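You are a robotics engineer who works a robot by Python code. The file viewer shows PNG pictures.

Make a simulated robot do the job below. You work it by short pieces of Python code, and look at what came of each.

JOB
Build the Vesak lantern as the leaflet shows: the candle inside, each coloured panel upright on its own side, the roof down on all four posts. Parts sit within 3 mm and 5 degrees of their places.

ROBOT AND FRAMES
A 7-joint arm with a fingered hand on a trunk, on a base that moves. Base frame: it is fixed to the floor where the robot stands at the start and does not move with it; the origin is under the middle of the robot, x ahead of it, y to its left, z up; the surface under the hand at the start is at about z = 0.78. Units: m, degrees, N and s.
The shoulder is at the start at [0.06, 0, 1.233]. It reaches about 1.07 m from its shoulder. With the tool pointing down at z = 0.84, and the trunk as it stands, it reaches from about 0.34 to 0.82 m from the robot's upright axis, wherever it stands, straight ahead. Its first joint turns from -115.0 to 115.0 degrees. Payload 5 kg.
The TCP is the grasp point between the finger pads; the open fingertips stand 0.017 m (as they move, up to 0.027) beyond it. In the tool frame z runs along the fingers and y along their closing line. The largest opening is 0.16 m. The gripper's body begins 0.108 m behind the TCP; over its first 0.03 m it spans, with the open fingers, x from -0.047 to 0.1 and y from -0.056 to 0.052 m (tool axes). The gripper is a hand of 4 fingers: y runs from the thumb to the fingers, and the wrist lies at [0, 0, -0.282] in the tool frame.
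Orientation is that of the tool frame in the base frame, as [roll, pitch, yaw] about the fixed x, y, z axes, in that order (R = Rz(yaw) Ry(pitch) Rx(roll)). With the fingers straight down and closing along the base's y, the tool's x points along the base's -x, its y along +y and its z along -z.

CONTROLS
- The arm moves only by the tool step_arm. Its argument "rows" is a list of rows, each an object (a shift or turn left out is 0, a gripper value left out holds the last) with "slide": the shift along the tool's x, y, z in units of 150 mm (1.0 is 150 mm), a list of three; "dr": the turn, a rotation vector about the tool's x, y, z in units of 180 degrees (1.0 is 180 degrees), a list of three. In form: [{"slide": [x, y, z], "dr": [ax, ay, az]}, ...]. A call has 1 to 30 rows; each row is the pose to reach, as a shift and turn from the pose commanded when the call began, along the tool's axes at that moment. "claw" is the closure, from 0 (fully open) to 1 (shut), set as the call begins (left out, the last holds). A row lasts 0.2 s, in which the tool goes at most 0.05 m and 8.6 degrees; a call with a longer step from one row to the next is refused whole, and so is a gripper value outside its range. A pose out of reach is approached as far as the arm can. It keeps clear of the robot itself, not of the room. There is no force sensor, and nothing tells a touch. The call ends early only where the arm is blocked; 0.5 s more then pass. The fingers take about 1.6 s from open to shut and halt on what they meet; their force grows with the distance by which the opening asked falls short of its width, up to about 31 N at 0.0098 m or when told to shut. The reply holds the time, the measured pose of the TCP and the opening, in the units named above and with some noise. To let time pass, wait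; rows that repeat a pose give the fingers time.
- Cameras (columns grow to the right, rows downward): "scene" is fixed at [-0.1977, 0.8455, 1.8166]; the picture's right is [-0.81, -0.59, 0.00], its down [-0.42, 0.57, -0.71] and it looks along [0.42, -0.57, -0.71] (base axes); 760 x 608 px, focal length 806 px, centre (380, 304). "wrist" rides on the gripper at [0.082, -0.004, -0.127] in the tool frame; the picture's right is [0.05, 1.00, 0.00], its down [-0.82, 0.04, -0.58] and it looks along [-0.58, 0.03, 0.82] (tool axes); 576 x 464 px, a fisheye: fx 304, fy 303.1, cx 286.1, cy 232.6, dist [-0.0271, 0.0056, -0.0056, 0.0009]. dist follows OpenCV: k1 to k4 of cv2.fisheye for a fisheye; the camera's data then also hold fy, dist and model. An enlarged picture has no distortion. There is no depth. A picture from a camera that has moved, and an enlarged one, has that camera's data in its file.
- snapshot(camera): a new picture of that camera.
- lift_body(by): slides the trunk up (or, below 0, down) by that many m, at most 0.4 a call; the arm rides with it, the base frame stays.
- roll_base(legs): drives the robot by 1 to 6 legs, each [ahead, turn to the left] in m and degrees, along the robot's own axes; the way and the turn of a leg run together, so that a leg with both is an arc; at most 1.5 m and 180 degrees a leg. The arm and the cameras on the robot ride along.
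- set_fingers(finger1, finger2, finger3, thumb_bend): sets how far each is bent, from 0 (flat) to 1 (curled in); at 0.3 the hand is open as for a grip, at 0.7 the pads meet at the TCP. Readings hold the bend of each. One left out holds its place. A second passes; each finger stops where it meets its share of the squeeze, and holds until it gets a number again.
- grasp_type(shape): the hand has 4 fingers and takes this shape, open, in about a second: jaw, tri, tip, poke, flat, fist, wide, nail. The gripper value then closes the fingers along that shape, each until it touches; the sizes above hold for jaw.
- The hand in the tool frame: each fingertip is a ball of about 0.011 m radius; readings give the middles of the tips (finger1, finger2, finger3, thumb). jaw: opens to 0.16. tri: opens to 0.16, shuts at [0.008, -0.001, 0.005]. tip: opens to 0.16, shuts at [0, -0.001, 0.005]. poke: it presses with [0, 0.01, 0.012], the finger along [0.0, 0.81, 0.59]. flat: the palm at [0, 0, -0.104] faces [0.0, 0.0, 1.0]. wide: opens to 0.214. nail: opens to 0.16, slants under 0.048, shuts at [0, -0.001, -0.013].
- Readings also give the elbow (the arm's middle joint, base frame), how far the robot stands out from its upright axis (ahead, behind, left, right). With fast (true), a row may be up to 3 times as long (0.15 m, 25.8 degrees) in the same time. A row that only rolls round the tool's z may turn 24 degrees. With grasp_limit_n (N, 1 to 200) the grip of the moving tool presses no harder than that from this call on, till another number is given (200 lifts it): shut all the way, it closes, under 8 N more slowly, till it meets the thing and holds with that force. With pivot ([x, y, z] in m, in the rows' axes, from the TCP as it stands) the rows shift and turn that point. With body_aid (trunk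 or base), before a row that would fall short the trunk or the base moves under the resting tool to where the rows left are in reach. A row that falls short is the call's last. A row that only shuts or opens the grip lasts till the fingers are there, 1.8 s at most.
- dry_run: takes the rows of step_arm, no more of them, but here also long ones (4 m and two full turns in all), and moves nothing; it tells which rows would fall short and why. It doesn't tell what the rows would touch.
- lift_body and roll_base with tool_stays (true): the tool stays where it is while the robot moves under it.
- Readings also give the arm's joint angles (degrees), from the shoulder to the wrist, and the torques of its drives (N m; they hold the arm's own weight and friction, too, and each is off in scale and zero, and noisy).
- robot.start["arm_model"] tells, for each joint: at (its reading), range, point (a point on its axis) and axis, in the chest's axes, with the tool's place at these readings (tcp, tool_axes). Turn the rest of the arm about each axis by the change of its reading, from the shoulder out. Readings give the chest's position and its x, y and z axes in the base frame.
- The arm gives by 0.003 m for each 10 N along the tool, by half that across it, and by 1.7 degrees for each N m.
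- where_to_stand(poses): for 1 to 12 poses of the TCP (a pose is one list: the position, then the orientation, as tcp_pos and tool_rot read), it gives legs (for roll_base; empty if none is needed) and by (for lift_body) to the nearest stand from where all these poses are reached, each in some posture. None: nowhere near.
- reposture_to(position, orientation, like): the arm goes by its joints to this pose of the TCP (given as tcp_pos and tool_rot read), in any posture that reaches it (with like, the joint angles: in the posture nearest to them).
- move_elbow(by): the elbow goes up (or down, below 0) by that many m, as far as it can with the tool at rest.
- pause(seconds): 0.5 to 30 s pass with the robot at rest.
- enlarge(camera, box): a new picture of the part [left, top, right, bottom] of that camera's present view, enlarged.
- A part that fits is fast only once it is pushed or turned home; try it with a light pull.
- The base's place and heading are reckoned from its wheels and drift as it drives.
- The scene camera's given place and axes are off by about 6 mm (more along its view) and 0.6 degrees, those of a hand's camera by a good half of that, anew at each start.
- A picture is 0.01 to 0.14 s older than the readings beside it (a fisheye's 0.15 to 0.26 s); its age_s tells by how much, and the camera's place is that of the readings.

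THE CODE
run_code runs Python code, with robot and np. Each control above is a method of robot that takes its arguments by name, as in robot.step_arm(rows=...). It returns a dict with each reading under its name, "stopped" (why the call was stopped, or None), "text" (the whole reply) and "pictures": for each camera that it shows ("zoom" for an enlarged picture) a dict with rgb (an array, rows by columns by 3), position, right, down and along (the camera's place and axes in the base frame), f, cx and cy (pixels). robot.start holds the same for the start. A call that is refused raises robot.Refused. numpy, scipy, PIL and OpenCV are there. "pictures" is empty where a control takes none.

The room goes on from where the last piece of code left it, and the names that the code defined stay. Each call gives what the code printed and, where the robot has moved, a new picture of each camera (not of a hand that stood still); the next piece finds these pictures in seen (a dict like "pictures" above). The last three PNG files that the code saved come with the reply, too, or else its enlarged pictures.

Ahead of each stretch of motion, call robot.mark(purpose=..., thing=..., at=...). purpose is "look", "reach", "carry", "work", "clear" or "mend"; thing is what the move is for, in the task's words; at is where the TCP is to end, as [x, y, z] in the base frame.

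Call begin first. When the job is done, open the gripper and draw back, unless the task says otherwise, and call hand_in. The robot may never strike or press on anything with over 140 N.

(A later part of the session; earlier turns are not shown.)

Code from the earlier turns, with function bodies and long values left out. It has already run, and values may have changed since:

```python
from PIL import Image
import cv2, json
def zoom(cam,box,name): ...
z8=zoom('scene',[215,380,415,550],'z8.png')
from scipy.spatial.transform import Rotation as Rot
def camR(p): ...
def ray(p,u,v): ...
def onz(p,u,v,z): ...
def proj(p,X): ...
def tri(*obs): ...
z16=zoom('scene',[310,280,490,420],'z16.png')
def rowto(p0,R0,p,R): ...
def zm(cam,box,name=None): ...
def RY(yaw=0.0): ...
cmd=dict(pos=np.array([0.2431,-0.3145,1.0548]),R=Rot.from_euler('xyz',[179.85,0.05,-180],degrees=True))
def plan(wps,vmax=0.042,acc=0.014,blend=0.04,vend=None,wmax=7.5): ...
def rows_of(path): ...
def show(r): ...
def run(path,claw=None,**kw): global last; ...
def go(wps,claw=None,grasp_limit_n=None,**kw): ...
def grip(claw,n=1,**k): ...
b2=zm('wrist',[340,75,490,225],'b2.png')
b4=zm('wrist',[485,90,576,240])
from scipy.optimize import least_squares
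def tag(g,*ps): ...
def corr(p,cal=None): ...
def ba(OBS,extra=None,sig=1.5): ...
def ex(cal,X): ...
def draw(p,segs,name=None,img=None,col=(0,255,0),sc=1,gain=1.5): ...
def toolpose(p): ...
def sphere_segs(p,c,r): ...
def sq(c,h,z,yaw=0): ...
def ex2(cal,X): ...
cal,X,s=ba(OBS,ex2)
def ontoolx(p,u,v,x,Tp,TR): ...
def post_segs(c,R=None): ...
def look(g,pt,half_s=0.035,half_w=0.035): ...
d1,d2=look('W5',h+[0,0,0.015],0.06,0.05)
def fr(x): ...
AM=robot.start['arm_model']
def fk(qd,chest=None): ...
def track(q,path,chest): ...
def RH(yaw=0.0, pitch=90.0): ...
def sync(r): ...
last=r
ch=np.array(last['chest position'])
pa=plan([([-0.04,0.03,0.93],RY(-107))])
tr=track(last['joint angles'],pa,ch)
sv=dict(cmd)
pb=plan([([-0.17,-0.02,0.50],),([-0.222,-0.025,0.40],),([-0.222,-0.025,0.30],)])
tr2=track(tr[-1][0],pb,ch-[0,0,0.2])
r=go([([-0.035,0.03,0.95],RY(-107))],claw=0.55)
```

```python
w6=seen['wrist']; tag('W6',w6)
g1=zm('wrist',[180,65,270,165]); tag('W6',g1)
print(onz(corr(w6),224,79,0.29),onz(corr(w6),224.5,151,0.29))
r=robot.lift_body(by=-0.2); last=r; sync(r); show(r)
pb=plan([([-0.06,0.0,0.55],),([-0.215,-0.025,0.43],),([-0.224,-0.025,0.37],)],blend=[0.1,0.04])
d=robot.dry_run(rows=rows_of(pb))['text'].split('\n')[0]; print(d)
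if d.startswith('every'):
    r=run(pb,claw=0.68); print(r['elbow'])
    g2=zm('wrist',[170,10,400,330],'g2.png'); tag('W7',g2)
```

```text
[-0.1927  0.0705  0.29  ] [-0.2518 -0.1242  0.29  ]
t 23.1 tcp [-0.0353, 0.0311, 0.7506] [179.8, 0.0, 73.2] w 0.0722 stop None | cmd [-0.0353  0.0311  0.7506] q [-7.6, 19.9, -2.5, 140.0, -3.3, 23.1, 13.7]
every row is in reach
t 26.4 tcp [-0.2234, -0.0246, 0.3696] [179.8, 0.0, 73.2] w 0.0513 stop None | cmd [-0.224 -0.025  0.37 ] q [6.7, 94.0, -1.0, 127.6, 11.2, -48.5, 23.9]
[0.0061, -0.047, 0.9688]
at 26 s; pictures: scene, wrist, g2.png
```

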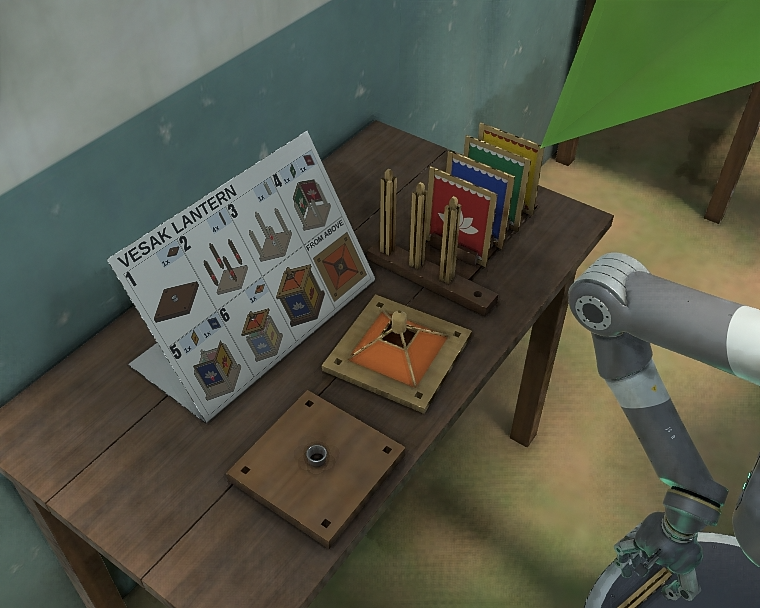

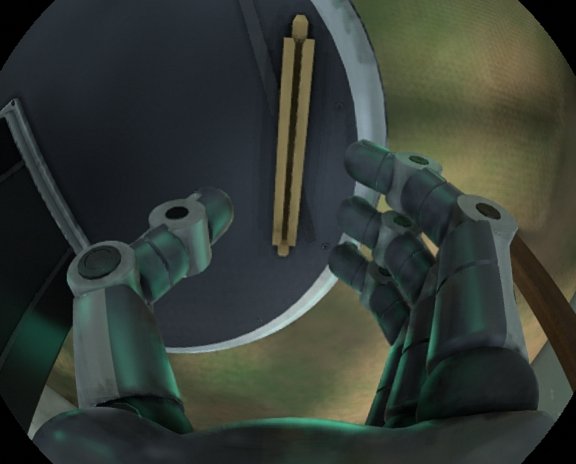

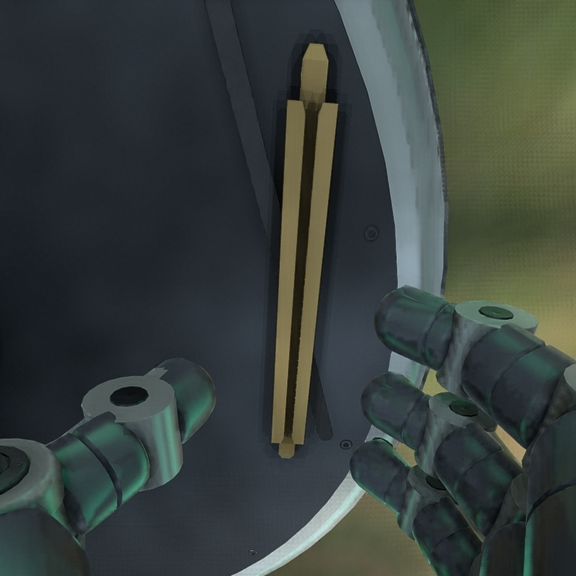

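```python
g3=zm('wrist',[265,5,335,75],'g3.png'); g4=zm('wrist',[255,215,315,270],'g4.png'); tag('W7',g3,g4)
for z in (0.296,0.298,0.300,0.302):
    Q=np.array([onz(corr(g2),u,v,z) for u,v in [(288,100),(338,103),(272,443),(304,444)]])
    a,b=Q[:2].mean(0),Q[2:].mean(0); ax=(a-b)/np.linalg.norm(a-b)
    t1,t2=onz(corr(g2),315,43,z-0.0075),onz(corr(g2),286,458,z-0.0075)
    print(z,np.linalg.norm(Q[0]-Q[1]).round(4),np.linalg.norm(Q[2]-Q[3]).round(4),np.linalg.norm(a-b).round(4),(a+b)/2,np.degrees(np.arctan2(ax[1],ax[0])).round(2),((t1-a)@ax).round(4),((b-t2)@ax).round(4))
for z in (0.300,0.298,0.297,0.296,0.295,0.294,0.292):
    print(z,robot.dry_run(rows=[rowto(cmd['pos'],cmd['R'],[-0.215,0.005,z],RY(-107))])['text'].split('\n')[0][:140])
```

```text
0.296 0.0188 0.0191 0.1626 [-0.2188 -0.0211  0.296 ] 73.05 0.0173 0.0175
0.298 0.0186 0.0189 0.161 [-0.2186 -0.0203  0.298 ] 73.05 0.0172 0.0174
0.3 0.0184 0.0187 0.1594 [-0.2185 -0.0196  0.3   ] 73.05 0.017 0.0172
0.302 0.0183 0.0185 0.1578 [-0.2183 -0.0189  0.302 ] 73.05 0.0168 0.0171
0.3 every row is in reach
0.298 every row is in reach
0.297 every row is in reach
0.296 every row is in reach
0.295 every row is in reach
0.294 every row is in reach
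0.292 every row is in reach
at 26 s; pictures: scene, wrist, g3.png, g4.png
```

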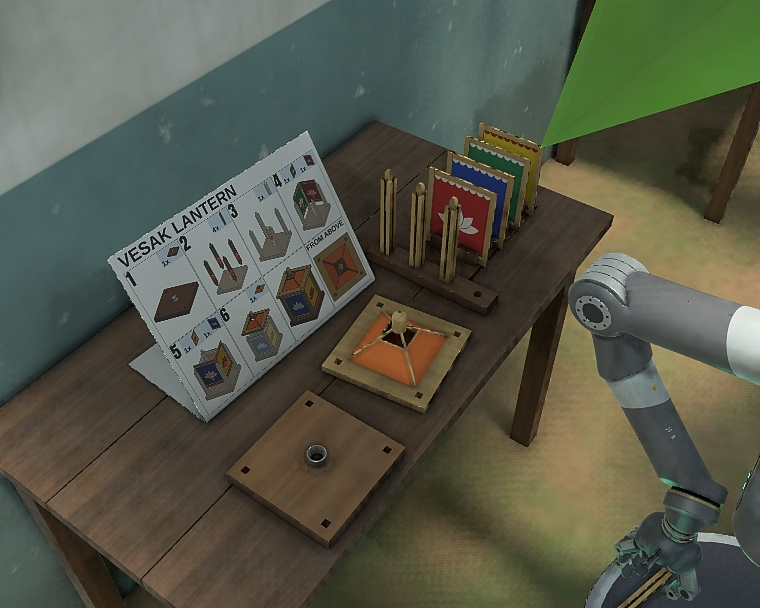

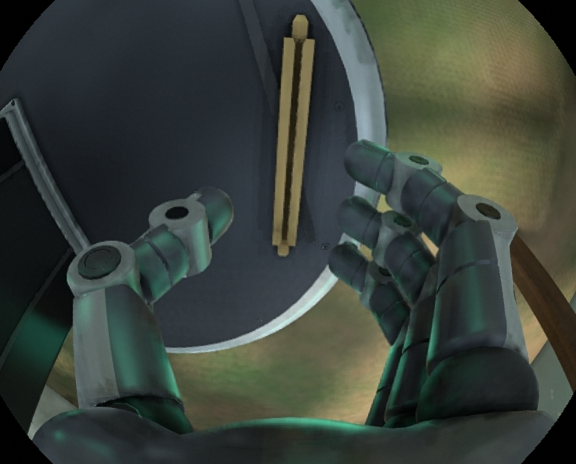

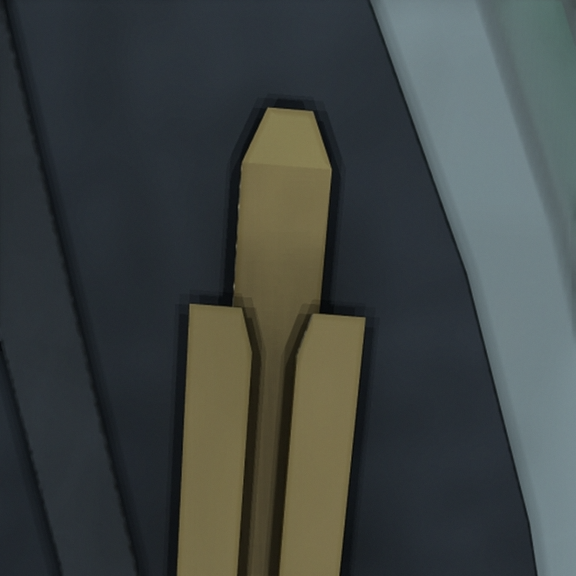

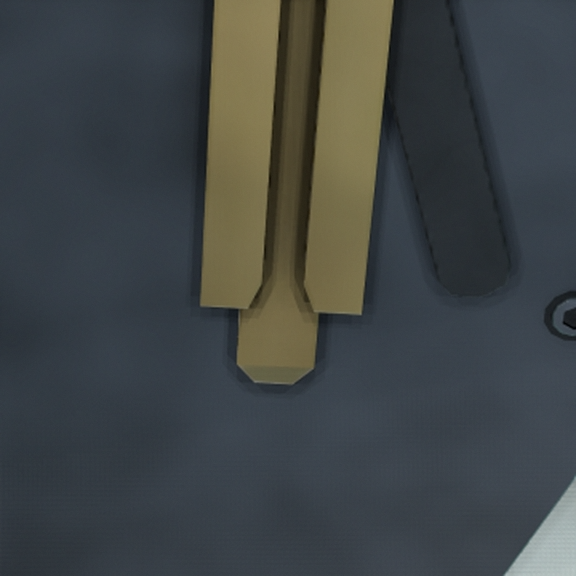

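```python
Image.fromarray(cv2.resize(g1['rgb'],None,fx=2,fy=2,interpolation=cv2.INTER_CUBIC)).save('o1.png')
n1,n2,f1_,f2_=(g3,190,304),(g3,365,317),(g4,200,306),(g4,361,314)
for z in (0.284,0.287,0.290):
    Q=np.array([onz(corr(p),u,v,z) for p,u,v in (n1,n2,f1_,f2_)])
    a,b=Q[:2].mean(0),Q[2:].mean(0); ax=(a-b)/np.linalg.norm(a-b)
    t1,t2=onz(corr(g3),291,109,z-0.0075),onz(corr(g4),273,383,z-0.0075)
    print(z,np.linalg.norm(Q[0]-Q[1]).round(4),np.linalg.norm(Q[2]-Q[3]).round(4),np.linalg.norm(a-b).round(4),(a+b)/2,np.degrees(np.arctan2(ax[1],ax[0])).round(2),((t1-a)@ax).round(4),((b-t2)@ax).round(4),(proj(corr(g1),Q)*2).round(0).tolist())
for z in (0.288,0.285,0.282,0.28):
    print(z,robot.dry_run(rows=[rowto(cmd['pos'],cmd['R'],[-0.215,0.005,z],RY(-107))])['text'].split('\n')[0][:140])
```

```text
0.284 0.0201 0.0202 0.1722 [-0.22   -0.0253  0.284 ] 72.94 0.0183 0.0181 [[567.0, 291.0], [644.0, 296.0], [609.0, 942.0], [677.0, 946.0]]
0.287 0.0199 0.0199 0.1698 [-0.2198 -0.0242  0.287 ] 72.94 0.018 0.0179 [[565.0, 293.0], [641.0, 298.0], [607.0, 937.0], [674.0, 941.0]]
0.29 0.0196 0.0196 0.1673 [-0.2195 -0.0231  0.29  ] 72.94 0.0178 0.0178 [[562.0, 295.0], [638.0, 300.0], [605.0, 933.0], [671.0, 937.0]]
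0.288 every row is in reach
0.285 would fall short: row 1 (row 1: the arm would meet the robot's body; short by 0.004 m and 0.0 degrees; no clear posture reaches the last pos
0.282 would fall short: row 1 (row 1: the arm would meet the robot's body; short by 0.007 m and 0.0 degrees; no clear posture reaches the last pos
0.28 would fall short: row 1 (row 1: the arm would meet the robot's body; short by 0.009 m and 0.0 degrees; no clear posture reaches the last pos
at 26 s; pictures: scene, wrist, o1.png
```

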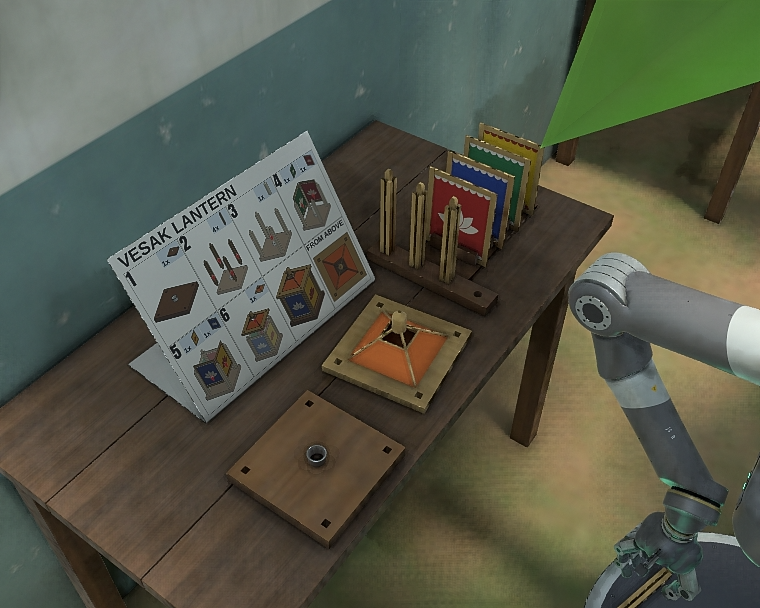

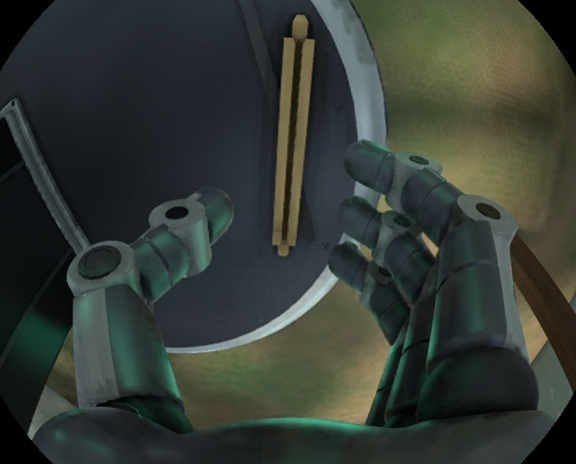

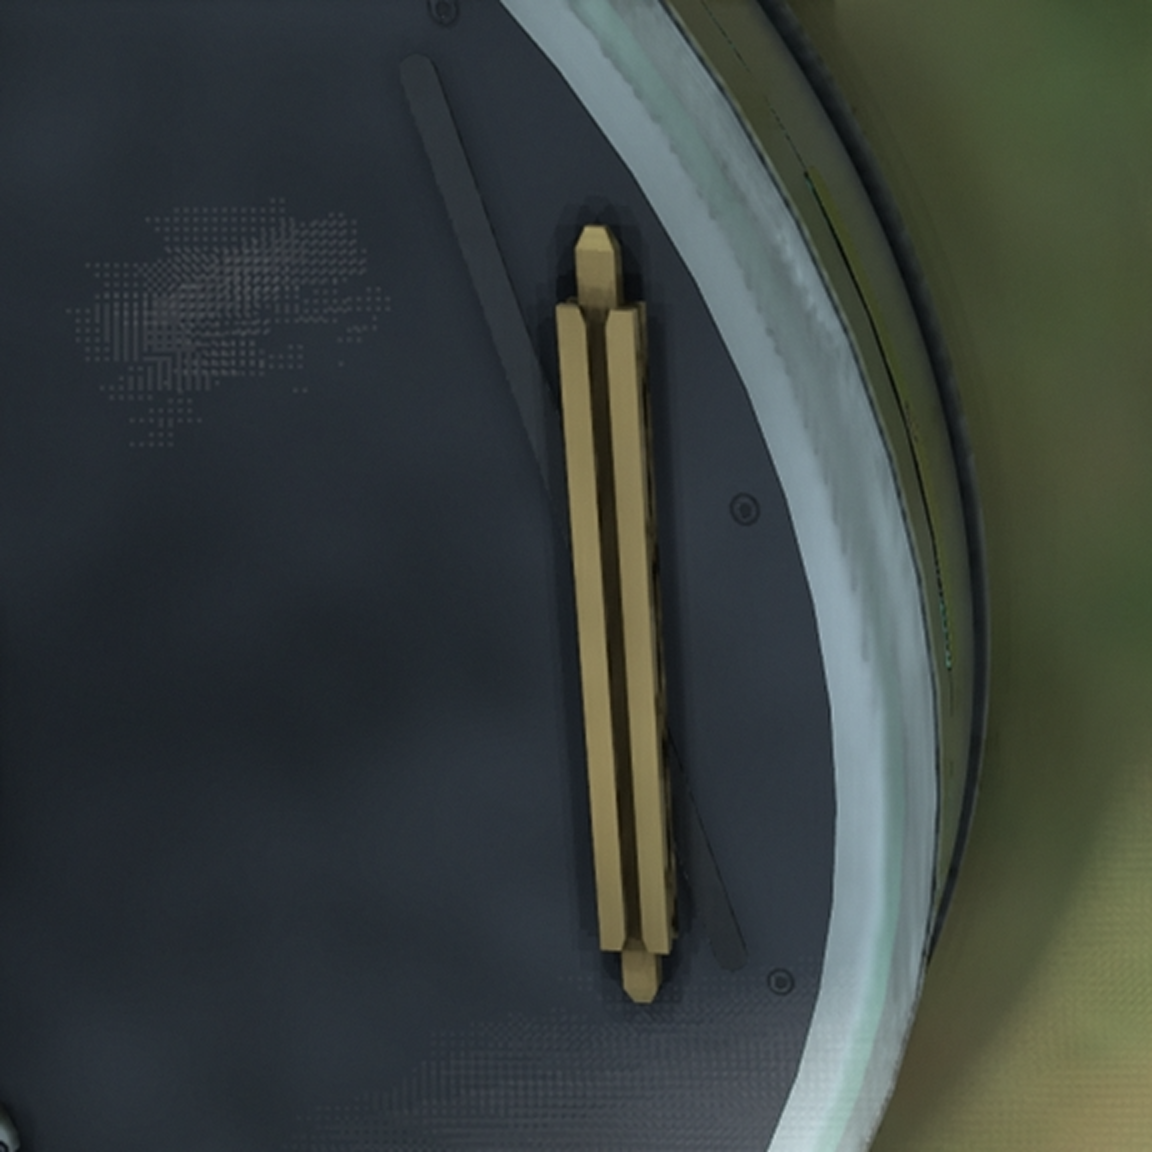

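```python
g=np.array([-0.2105,0.004,0.2885])
robot.mark(purpose='mend',thing='fallen post',at=g.tolist())
pb=plan([([g[0],g[1],0.325],RY(-107.06)),(g,)],blend=0.02,vend=(0.008,0.01))
print(robot.dry_run(rows=rows_of(pb))['text'])
r=run(pb,claw=0.74); print(r['fingertips'])
h1=zm('wrist',[190,40,400,330],'h1.png'); tag('W8',h1)
```

```text
every row is in reach
fingertips at the last pose, as now bent (base frame): [[-0.167, 0.023, 0.283], [-0.176, -0.005, 0.283], [-0.185, -0.034, 0.283], [-0.247, 0.017, 0.285]]
t 28.1 tcp [-0.2106, 0.0053, 0.2892] [-180.0, 0.0, 72.7] w 0.0401 stop None | cmd [-0.2105  0.004   0.2885] q [2.7, 103.5, 1.8, 113.3, 14.0, -42.8, 22.9]
[[0.0297, 0.0326, 0.0064], [0.0001, 0.0322, 0.0068], [-0.0306, 0.0322, 0.0066], [-0.0001, -0.0328, 0.0041]]
at 28 s; pictures: scene, wrist, h1.png
```

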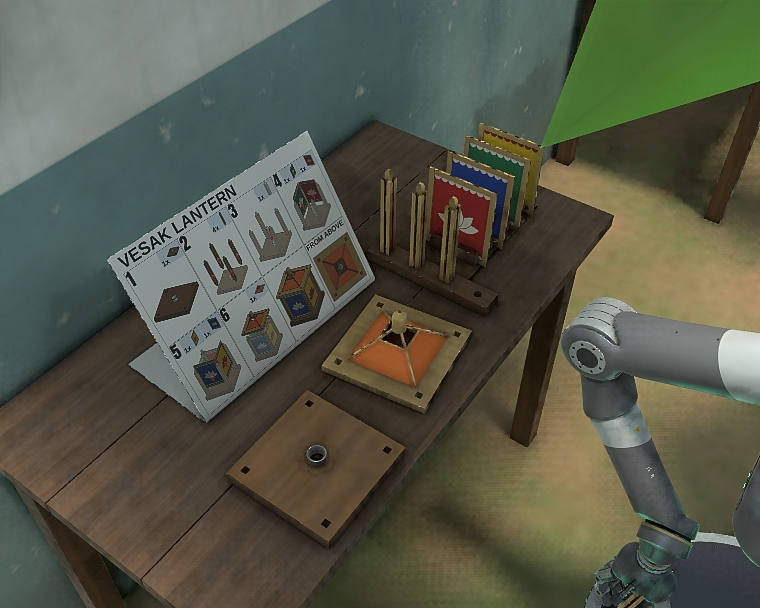

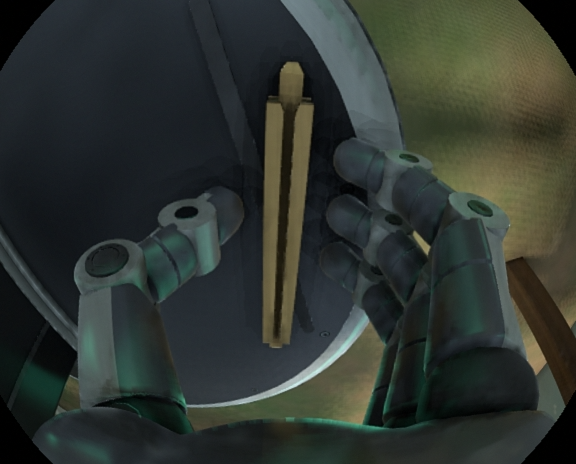

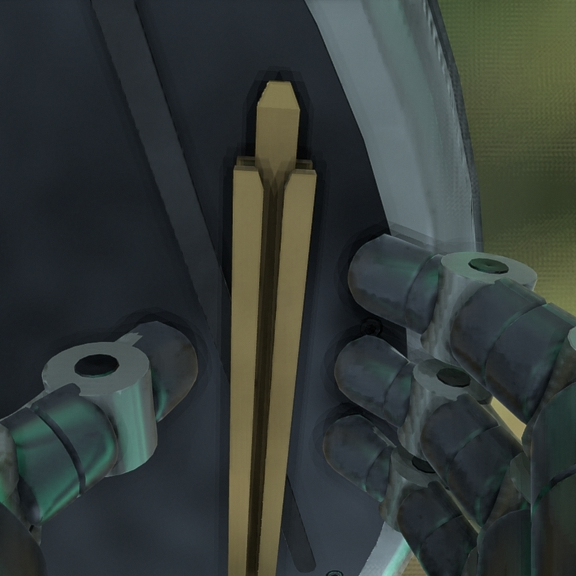

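```python
r=grip(1.0,n=2,grasp_limit_n=9); print(r['fingertips'],r['bend'])
h2=zm('wrist',[190,40,400,360],'h2.png'); tag('W9',h2)
if r['gripper_width']>0.012:
    p=cmd['pos']
    r=run([(p+[0,0,dz],cmd['R']) for dz in (0.003,0.008,0.012)]); print(r['fingertips'],r['bend'])
    h3=zm('wrist',[190,40,400,360],'h3.png'); tag('W10',h3)
```

```text
t 29.6 tcp [-0.2107, 0.0054, 0.2891] [-180.0, 0.0, 72.7] w 0.0168 stop None | cmd [-0.2105  0.004   0.2885] q [2.7, 103.5, 1.8, 113.3, 14.0, -42.8, 22.9]
[[0.0293, 0.0182, 0.0062], [0.0, 0.0178, 0.0061], [-0.0306, 0.0179, 0.0062], [0.0001, -0.0212, 0.0034]] [0.66, 0.67, 0.66, 0.65]
t 30.5 tcp [-0.2106, 0.0051, 0.3014] [179.9, -0.1, 72.7] w 0.0162 stop None | cmd [-0.2105  0.004   0.3005] q [2.8, 102.0, 1.9, 115.4, 14.2, -43.6, 23.0]
[[0.0299, 0.0173, 0.0064], [-0.0001, 0.0177, 0.0054], [-0.0299, 0.018, 0.0059], [0.0003, -0.0217, 0.0038]] [0.67, 0.67, 0.67, 0.65]
at 31 s; pictures: scene, wrist, h2.png, h3.png
```

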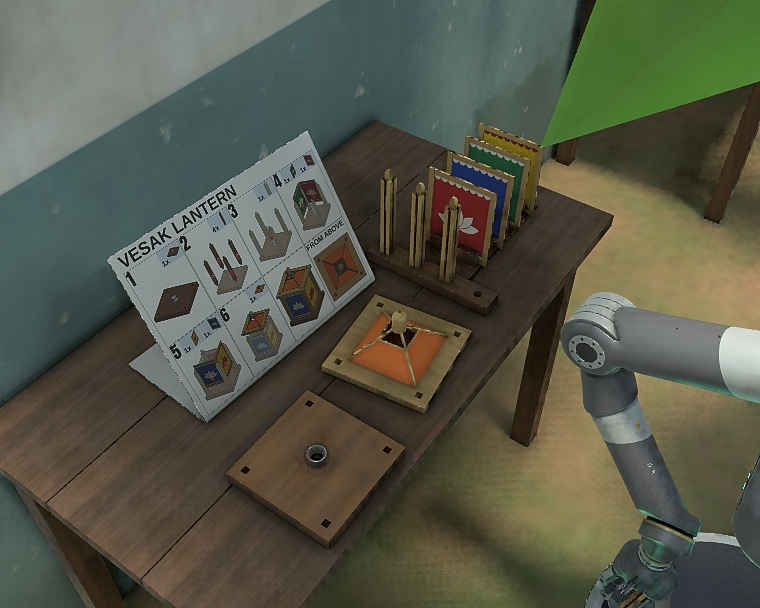

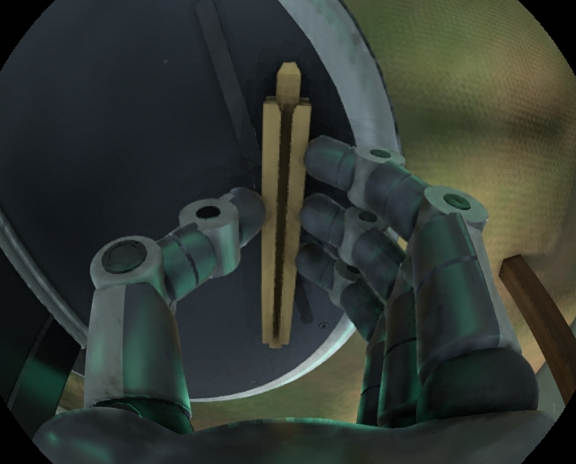

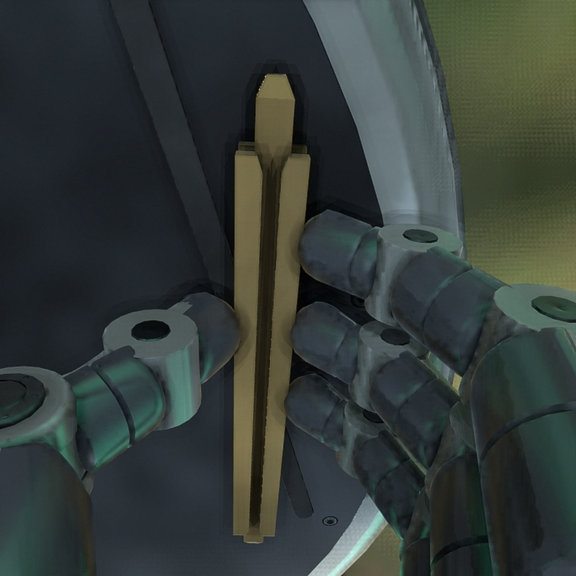

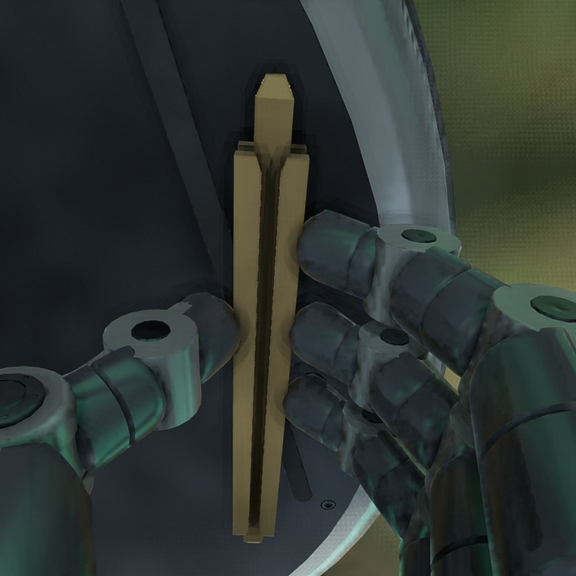

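```python
ch=np.array(last['chest position']); print(ch)
pc=plan([([-0.205,0.004,0.40],RY(-107)),([-0.06,0.06,0.56],RY(-135)),([-0.01,0.2,0.85],RH(0,25)),([0.15,0.39,0.995],RH(0.76,85)),([0.30,0.427,0.985],RH(0.76)),([0.318,0.429,0.955],RH(0.76))],blend=[0.05,0.1,0.12,0.08,0.02],vmax=0.036,acc=0.01,wmax=6.5)
print(len(pc))
tr=track(last['joint angles'],pc,ch)
for (q_,e,J),(p,R) in list(zip(tr,pc))[::3]+[(tr[-1],pc[-1])]: print(p,q_.round(0),round(e,4),'elbow',J[3].round(2),'wrist',J[5].round(2),'low end',(p+R.apply([-0.133,0,0.012])).round(3))
print(robot.dry_run(rows=rows_of(pc[1::2]))['text'])
```

```text
[-0.4345  0.0005  1.0379]
36
[-0.2102  0.004   0.3058] [  3. 101.   2. 117.  14. -44.  23.] 0.0001 elbow [-0.   -0.02  0.92] wrist [-0.21  0.    0.59] low end [-0.249 -0.123  0.294]
[-0.2034  0.0051  0.3787] [  3.  91.   2. 128.  15. -45.  23.] 0.0 elbow [ 0.01 -0.02  0.99] wrist [-0.2   0.01  0.66] low end [-0.242 -0.122  0.367]
[-0.1467  0.0265  0.4644] [  2.  73.   6. 135.  20. -34.  26.] 0.0 elbow [ 0.01 -0.01  1.11] wrist [-0.15  0.03  0.75] low end [-0.21  -0.091  0.452]
[-0.0834  0.0562  0.5443] [ -3.  56.   7. 136.  29. -16.  28.] 0.0 elbow [-0.03  0.02  1.22] wrist [-0.08  0.06  0.83] low end [-0.172 -0.043  0.532]
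[-0.0473  0.0965  0.6355] [ -6.  40.  10. 142.  40. -11.  36.] 0.0 elbow [-0.1   0.04  1.31] wrist [-0.08  0.09  0.92] low end [-0.156  0.024  0.609]
[-0.0307  0.1421  0.7301] [-26.  22.  -1. 146.  59.  -5.  40.] 0.0001 elbow [-0.21  0.08  1.38] wrist [-0.1   0.13  1.  ] low end [-0.149  0.1    0.685]
[-0.0065  0.1932  0.82  ] [-103.   27.  -72.  143.   53.   17.   65.] 0.0 elbow [-0.38  0.19  1.37] wrist [-0.12  0.19  1.08] low end [-0.124  0.185  0.757]
[0.0315 0.248  0.8838] [-112.   34.  -83.  141.   46.    8.   91.] 0.0932 elbow [-0.42  0.22  1.35] wrist [-0.12  0.2   1.1 ] low end [-0.063  0.248  0.789]
[0.0807 0.3077 0.9322] [-112.   48.  -80.  136.   57.   -5.   98.] 0.1204 elbow [-0.45  0.29  1.29] wrist [-0.12  0.26  1.08] low end [0.022 0.307 0.812]
[0.1346 0.3655 0.9746] [-110.   49.  -64.  125.   81.  -33.   92.] 0.0 elbow [-0.45  0.3   1.27] wrist [-0.14  0.36  1.03] low end [0.119 0.365 0.842]
[0.2206 0.4074 0.9903] [-99.  61. -62. 110.  82. -36.  95.] 0.0 elbow [-0.39  0.35  1.21] wrist [-0.06  0.4   1.  ] low end [0.226 0.407 0.857]
[0.3075 0.4278 0.9723] [-87.  69. -60.  95.  83. -35.  94.] 0.0 elbow [-0.32  0.37  1.16] wrist [0.03 0.42 0.97] low end [0.319 0.428 0.839]
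[0.318 0.429 0.955] [-85.  71. -59.  93.  83. -35.  95.] 0.0001 elbow [-0.31  0.37  1.14] wrist [0.04 0.43 0.95] low end [0.33  0.429 0.822]
every row is in reach
fingertips at the last pose, as now bent (base frame): [[0.326, 0.411, 0.985], [0.326, 0.411, 0.955], [0.326, 0.411, 0.925], [0.324, 0.45, 0.955]]
at 31 s; pictures: scene, wrist
```

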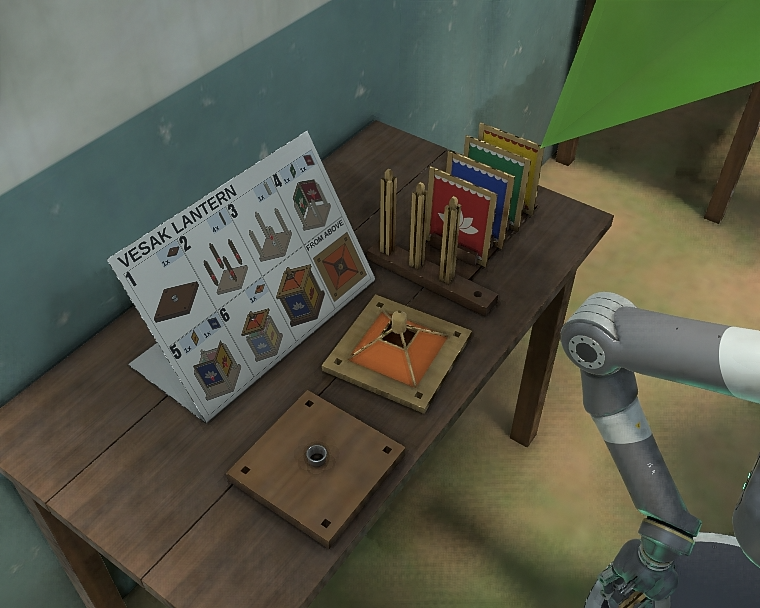

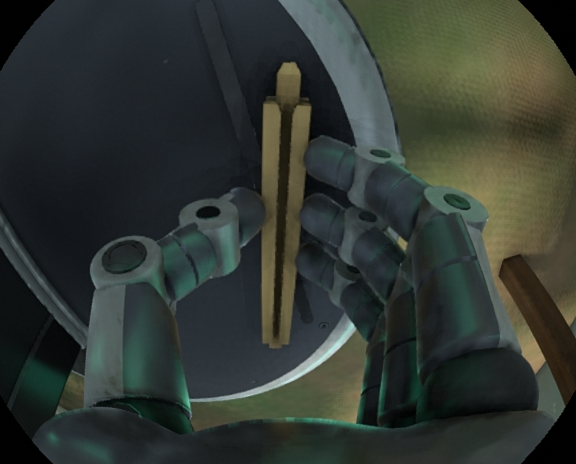

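```python
sh=ch+[0.06,0,0]
def byw(rad,az,z,R):
    w=np.array([sh[0]+rad*np.cos(np.radians(az)),sh[1]+rad*np.sin(np.radians(az)),z]); return (w+R.apply([0,0,0.282]),R)
wps=[([-0.205,0.004,0.38],RY(-107)),byw(0.25,28,0.78,RH(50,22)),byw(0.31,45,0.92,RH(45,60)),byw(0.36,50,1.02,RH(32,87)),([0.29,0.427,0.985],RH(0.76)),([0.318,0.429,0.955],RH(0.76))]
pc=plan(wps,blend=[0.04,0.12,0.12,0.1,0.025],vmax=0.038,acc=0.01,wmax=6.5)
print(len(pc))
tr=track(last['joint angles'],pc,ch)
for (q_,e,J),(p,R) in list(zip(tr,pc))[::3]+[(tr[-1],pc[-1])]: print(p,q_.round(0),round(e,4),'elbow',J[3].round(2),'wrist',J[5].round(2),'low end',(p+R.apply([-0.133,0,0.012])).round(3),'top',(p+R.apply([0.073,0,0.012])).round(3))
print(robot.dry_run(rows=rows_of(pc[::-2][::-1]))['text'])
```

```text
34
[-0.2101  0.004   0.3058] [  3. 101.   2. 117.  14. -44.  23.] 0.0001 elbow [-0.   -0.02  0.92] wrist [-0.21  0.    0.59] low end [-0.249 -0.123  0.294] top [-0.189  0.074  0.294]
[-0.2004  0.0124  0.3775] [  2.  91.   3. 128.  16. -45.  23.] 0.0 elbow [ 0.01 -0.01  0.99] wrist [-0.2   0.01  0.66] low end [-0.24  -0.115  0.365] top [-0.179  0.082  0.366]
[-0.1523  0.0901  0.4413] [  7.  82.  12. 134.  17. -47.  30.] 0.0 elbow [ 0.01 -0.04  1.05] wrist [-0.18  0.05  0.72] low end [-0.211 -0.025  0.407] top [-0.119  0.156  0.442]
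[-0.104   0.1701  0.5034] [  9.  75.  23. 138.  23. -51.  38.] 0.0 elbow [ 0.01 -0.05  1.1 ] wrist [-0.16  0.1   0.77] low end [-0.177  0.072  0.449] top [-0.06   0.228  0.516]
[-0.0629  0.2423  0.5788] [ 11.  71.  33. 141.  25. -58.  44.] 0.0 elbow [-0.   -0.05  1.13] wrist [-0.16  0.13  0.82] low end [-0.134  0.16   0.501] top [-0.018  0.294  0.606]
[-0.0282  0.3068  0.6639] [ 12.  66.  43. 144.  26. -66.  50.] 0.0 elbow [-0.01 -0.05  1.16] wrist [-0.16  0.17  0.87] low end [-0.088  0.241  0.564] top [0.013 0.352 0.705]
[0.0065 0.3652 0.7531] [ 13.  63.  52. 144.  28. -73.  55.] 0.0 elbow [-0.02 -0.05  1.19] wrist [-0.16  0.2   0.91] low end [-0.039  0.319  0.636] top [0.042 0.402 0.807]
[0.0428 0.4015 0.8527] [ 13.  60.  61. 142.  34. -83.  61.] 0.0 elbow [-0.03 -0.04  1.21] wrist [-0.16  0.23  0.95] low end [0.016 0.376 0.724] top [0.071 0.427 0.916]
[0.0855 0.4183 0.9546] [ 13.  57.  68. 139.  38. -94.  65.] 0.0 elbow [-0.04 -0.04  1.23] wrist [-0.14  0.26  0.99] low end [0.08  0.413 0.821] top [0.104 0.431 1.025]
[0.1764 0.426  0.9961] [   6.   61.   68.  123.   49. -106.   66.] 0.0 elbow [-0.03  0.    1.21] wrist [-0.09  0.33  1.  ] low end [0.184 0.428 0.863] top [0.19  0.431 1.069]
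[0.2841 0.4271 0.9832] [  -5.   69.   64.   99.   57. -113.   65.] 0.0 elbow [-0.01  0.06  1.16] wrist [0.   0.42 0.98] low end [0.296 0.427 0.85 ] top [0.296 0.427 1.056]
[0.318 0.429 0.955] [  -6.   72.   60.   93.   52. -108.   63.] 0.0 elbow [-0.01  0.08  1.13] wrist [0.04 0.43 0.95] low end [0.33  0.429 0.822] top [0.33  0.429 1.028]
[0.318 0.429 0.955] [  -6.   72.   60.   93.   52. -108.   63.] 0.0 elbow [-0.01  0.08  1.13] wrist [0.04 0.43 0.95] low end [0.33  0.429 0.822] top [0.33  0.429 1.028]
every row is in reach
fingertips at the last pose, as now bent (base frame): [[0.326, 0.411, 0.985], [0.326, 0.411, 0.955], [0.326, 0.411, 0.925], [0.324, 0.45, 0.955]]
at 31 s; pictures: scene, wrist
```

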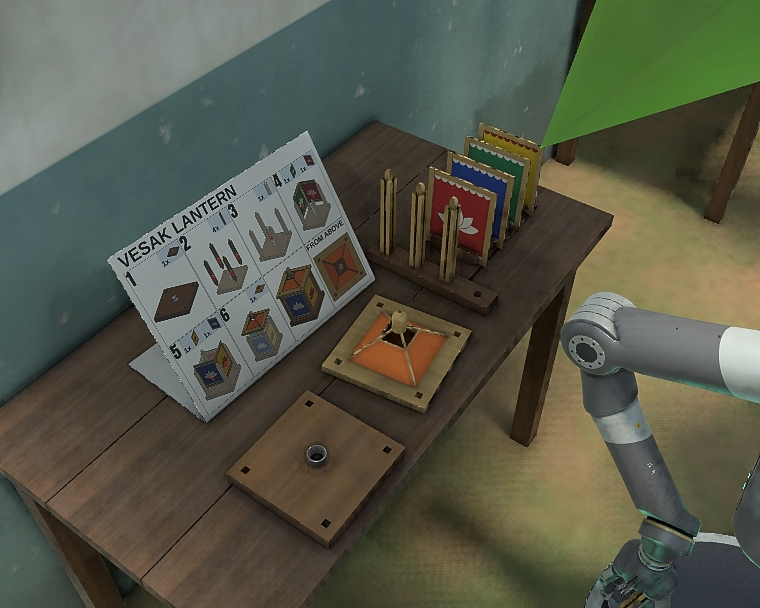

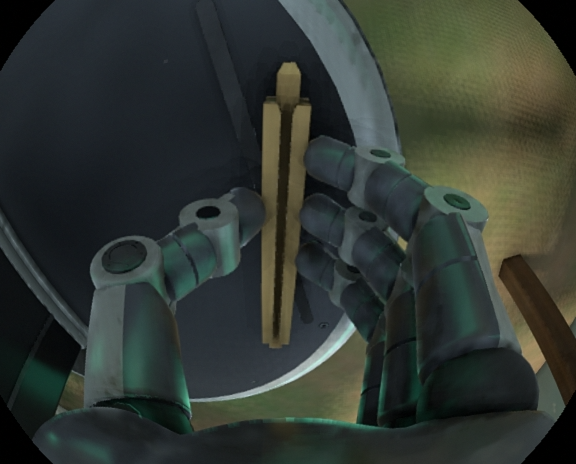

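```python
wps[-1]=([0.3215,0.428,0.95],RH(0.76))
pc=plan(wps,blend=[0.04,0.12,0.12,0.1,0.025],vmax=0.045,acc=0.011,wmax=7.8); print(len(pc))
robot.mark(purpose='carry',thing='first post',at=[0.3215,0.428,0.917])
r=run(pc); print(r['fingertips'],r['elbow'])
i1,i2=look('W11',X['hD']+[0,0,0.03],0.07,0.06)
Image.fromarray(i1['rgb']).save('d1.png');Image.fromarray(i2['rgb']).save('d2.png')
```

```text
30
t 36.9 tcp [0.3242, 0.4274, 0.9492] [-145.8, -89.9, -33.4] w 0.0161 stop None | cmd [0.3215 0.428  0.95  ] q [-6.9, 72.1, 58.8, 91.7, 52.1, -106.2, 63.9]
[[0.0299, 0.0173, 0.0064], [-0.0001, 0.0177, 0.0054], [-0.0299, 0.018, 0.0059], [0.0003, -0.0217, 0.0038]] [-0.0065, 0.0776, 1.1342]
at 37 s; pictures: scene, wrist, d1.png, d2.png
```

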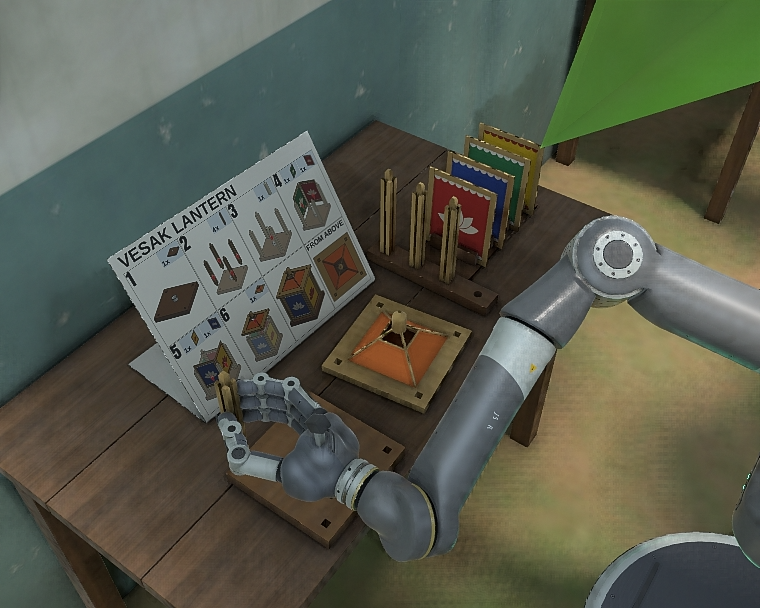

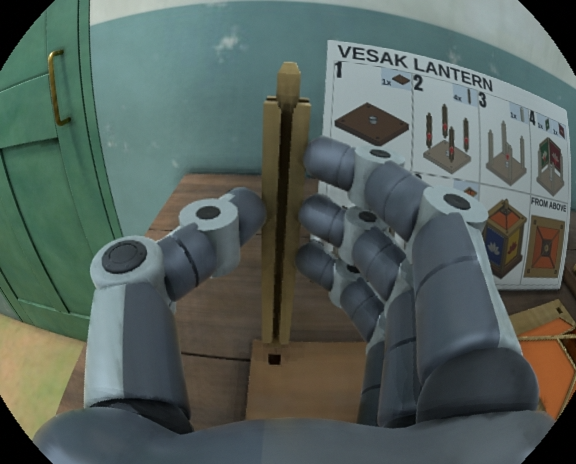

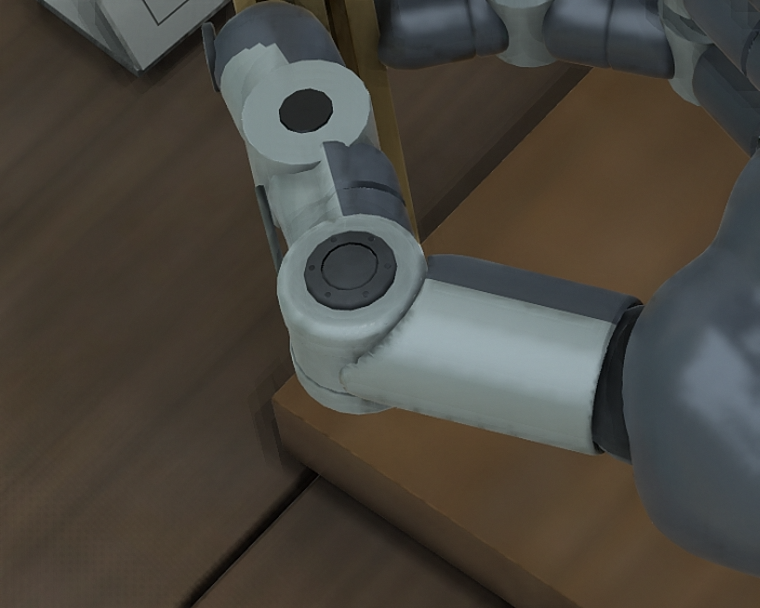

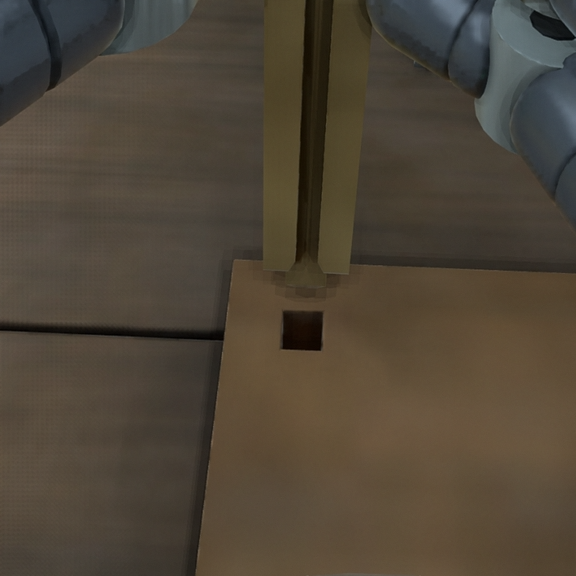

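```python
from scipy.ndimage import map_coordinates, gaussian_filter
def prep(p):
    if 'sm' not in p: p['sm']=gaussian_filter(np.sqrt(p['rgb'].astype(float)+4)*16,(1.0,1.0,0))
    return p['sm']
def samples(segs,step=0.004):
    P=[];T=[]
    for a,b in segs:
        L=np.linalg.norm(b-a); n=max(2,int(round(L/step+0.01)))
        for t in (np.arange(n)+0.5)/n*0.84+0.08: P.append(a+(b-a)*t);T.append((b-a)/L)
    return np.array(P),np.array(T)
def search(p,q,P,T,k,thr=1.5):
    im=prep(p);H,W=im.shape[:2]
    uv=proj(q,P);t=proj(q,P+T*1e-4)-uv;t/=np.linalg.norm(t,axis=1)[:,None]+1e-12;n=np.c_[-t[:,1],t[:,0]]
    s=np.arange(-k-1,k+1.01,0.5);tt=np.array([-2,0,2.])
    G=uv[:,None,None,:]+n[:,None,None,:]*s[None,:,None,None]+t[:,None,None,:]*tt[None,None,:,None]-0.5
    I=np.stack([map_coordinates(im[...,c],[G[...,1],G[...,0]],order=1,mode='nearest').mean(2) for c in range(3)],-1)
    g=np.linalg.norm(I[:,2:]-I[:,:-2],axis=-1);s=s[1:-1]
    pk=np.zeros_like(g,bool);pk[:,1:-1]=(g[:,1:-1]>=g[:,2:])&(g[:,1:-1]>=g[:,:-2])
    sc=g*pk*np.exp(-0.5*(s/(0.9*k))**2);j=np.clip(sc.argmax(1),1,len(s)-2);i=np.arange(len(P))
    a,b,c=g[i,j-1],g[i,j],g[i,j+1];off=s[j]+0.5*np.clip(0.5*(a-c)/np.minimum(a-2*b+c,-1e-9),-1,1)
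    front=(P-q['position'])@np.array(q['along'])>0.02
    ok=(sc[i,j]>thr)&(uv[:,0]>k+2)&(uv[:,0]<W-k-2)&(uv[:,1]>k+2)&(uv[:,1]<H-k-2)&front
    if 'mask' in p: ok&=~p['mask'][np.clip(uv[:,1].astype(int),0,H-1),np.clip(uv[:,0].astype(int),0,W-1)]
    return uv+n*off[:,None],n,ok
def efit(x0,model,prior,ks=(8,5,3,2),sig=1.0,verbose=True):
    # model(x) -> list of (picture, corrected camera, points, tangents)
    x=np.array(x0,float)
    for k in ks:
        M=model(x);meas=[search(p,q,P,T,k) for p,q,P,T in M]
        def f(x):
            o=[prior(x)]
            for (p,q,P,T),(m,n,ok) in zip(model(x),meas):
                e=((proj(q,P[ok])-m[ok])*n[ok]).sum(1)/sig if ok.any() else np.zeros(0)
                o.append(np.sign(e)*np.sqrt(np.log1p(e*e)))
            return np.concatenate(o)
        s=least_squares(f,x,x_scale=0.001,diff_step=None,max_nfev=25);x=s.x
    if verbose:
        for (p,q,P,T),(m,n,ok) in zip(model(x),meas):
            if ok.any():
                e=((proj(q,P[ok])-m[ok])*n[ok]).sum(1); print('  view',p['g'],'n',ok.sum(),'/',len(ok),'med|e|',np.median(abs(e)).round(2),'in1px',(abs(e)<1).mean().round(2))
    try: sd=np.sqrt(np.diag(np.linalg.inv(s.jac.T@s.jac)))
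    except Exception: sd=None
    return x,sd
def xf(PT,c,R): return c+R.apply(PT[0]),R.apply(PT[1])
Z3=np.zeros(3)
def plate(half,hole,step=0.008,hs=0.075):
    a=samples(sq(Z3,half,0),step); b=samples(sum([sq(np.array([sx*hs,sy*hs,0]),hole,0) for sx in(-1,1) for sy in(-1,1)],[]),0.003)
    return np.r_[a[0],b[0]],np.r_[a[1],b[1]]
tag('W5',d2); tag('S',d1)
c0=np.mean([X[n] for n in('hA','hB','hC','hD')],0); r0=np.mean([X[n] for n in('rhA','rhB','rhC','rhD')],0)
def m0(x):
    A=plate(0.0947,0.0058);B=plate(0.0955,0.006)
    def sc(A,h0,k0,h,k):
        P=A[0].copy(); out=np.abs(P[:,:2]).max(1)>0.09
        P[out]*=h/h0; cc=np.sign(P[~out])*0.075; P[~out]=cc+(P[~out]-cc)*k/k0; return P,A[1]
    A=xf(sc(A,0.0947,0.0058,x[4],x[5]),x[:3],Rot.from_rotvec([0,0,x[3]]));B=xf(sc(B,0.0955,0.006,x[10],x[11]),x[6:9],Rot.from_rotvec([0,0,x[9]]))
    return [(p,corr(p),*A) for p in(z8,b4)]+[(p,corr(p),*B) for p in(z16,b2)]
x0=np.r_[c0,np.radians(0.76),0.0947,0.0058,r0,np.radians(8.2),0.0955,0.006]
xs,sd=efit(x0,m0,lambda x:(x-x0)/0.003,ks=(4,3,2))
print(xs[:6],np.degrees(xs[3]),xs[6:],np.degrees(xs[9]))
w11=seen['wrist']; tag('W11',w11)
i3=zm('wrist',[245,50,335,150],'o1.png'); i4=zm('wrist',[235,305,325,385],'o2.png'); i5=zm('wrist',[230,290,400,430]); tag('W11',i3,i4,i5)
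i6=zm('scene',[195,355,275,435],'o3.png'); tag('S',i6)
```

```text
view S n 160 / 160 med|e| 0.25 in1px 1.0
  view W2 n 148 / 160 med|e| 0.46 in1px 0.97
  view S n 160 / 160 med|e| 0.35 in1px 1.0
  view W2 n 141 / 160 med|e| 0.73 in1px 0.51
[0.2594 0.3533 0.8017 0.0134 0.0949 0.0054] 0.767561726727796 [0.2928 0.0939 0.7942 0.1421 0.095  0.0057] 8.14322016076196
at 37 s; pictures: o1.png, o2.png, o3.png
```

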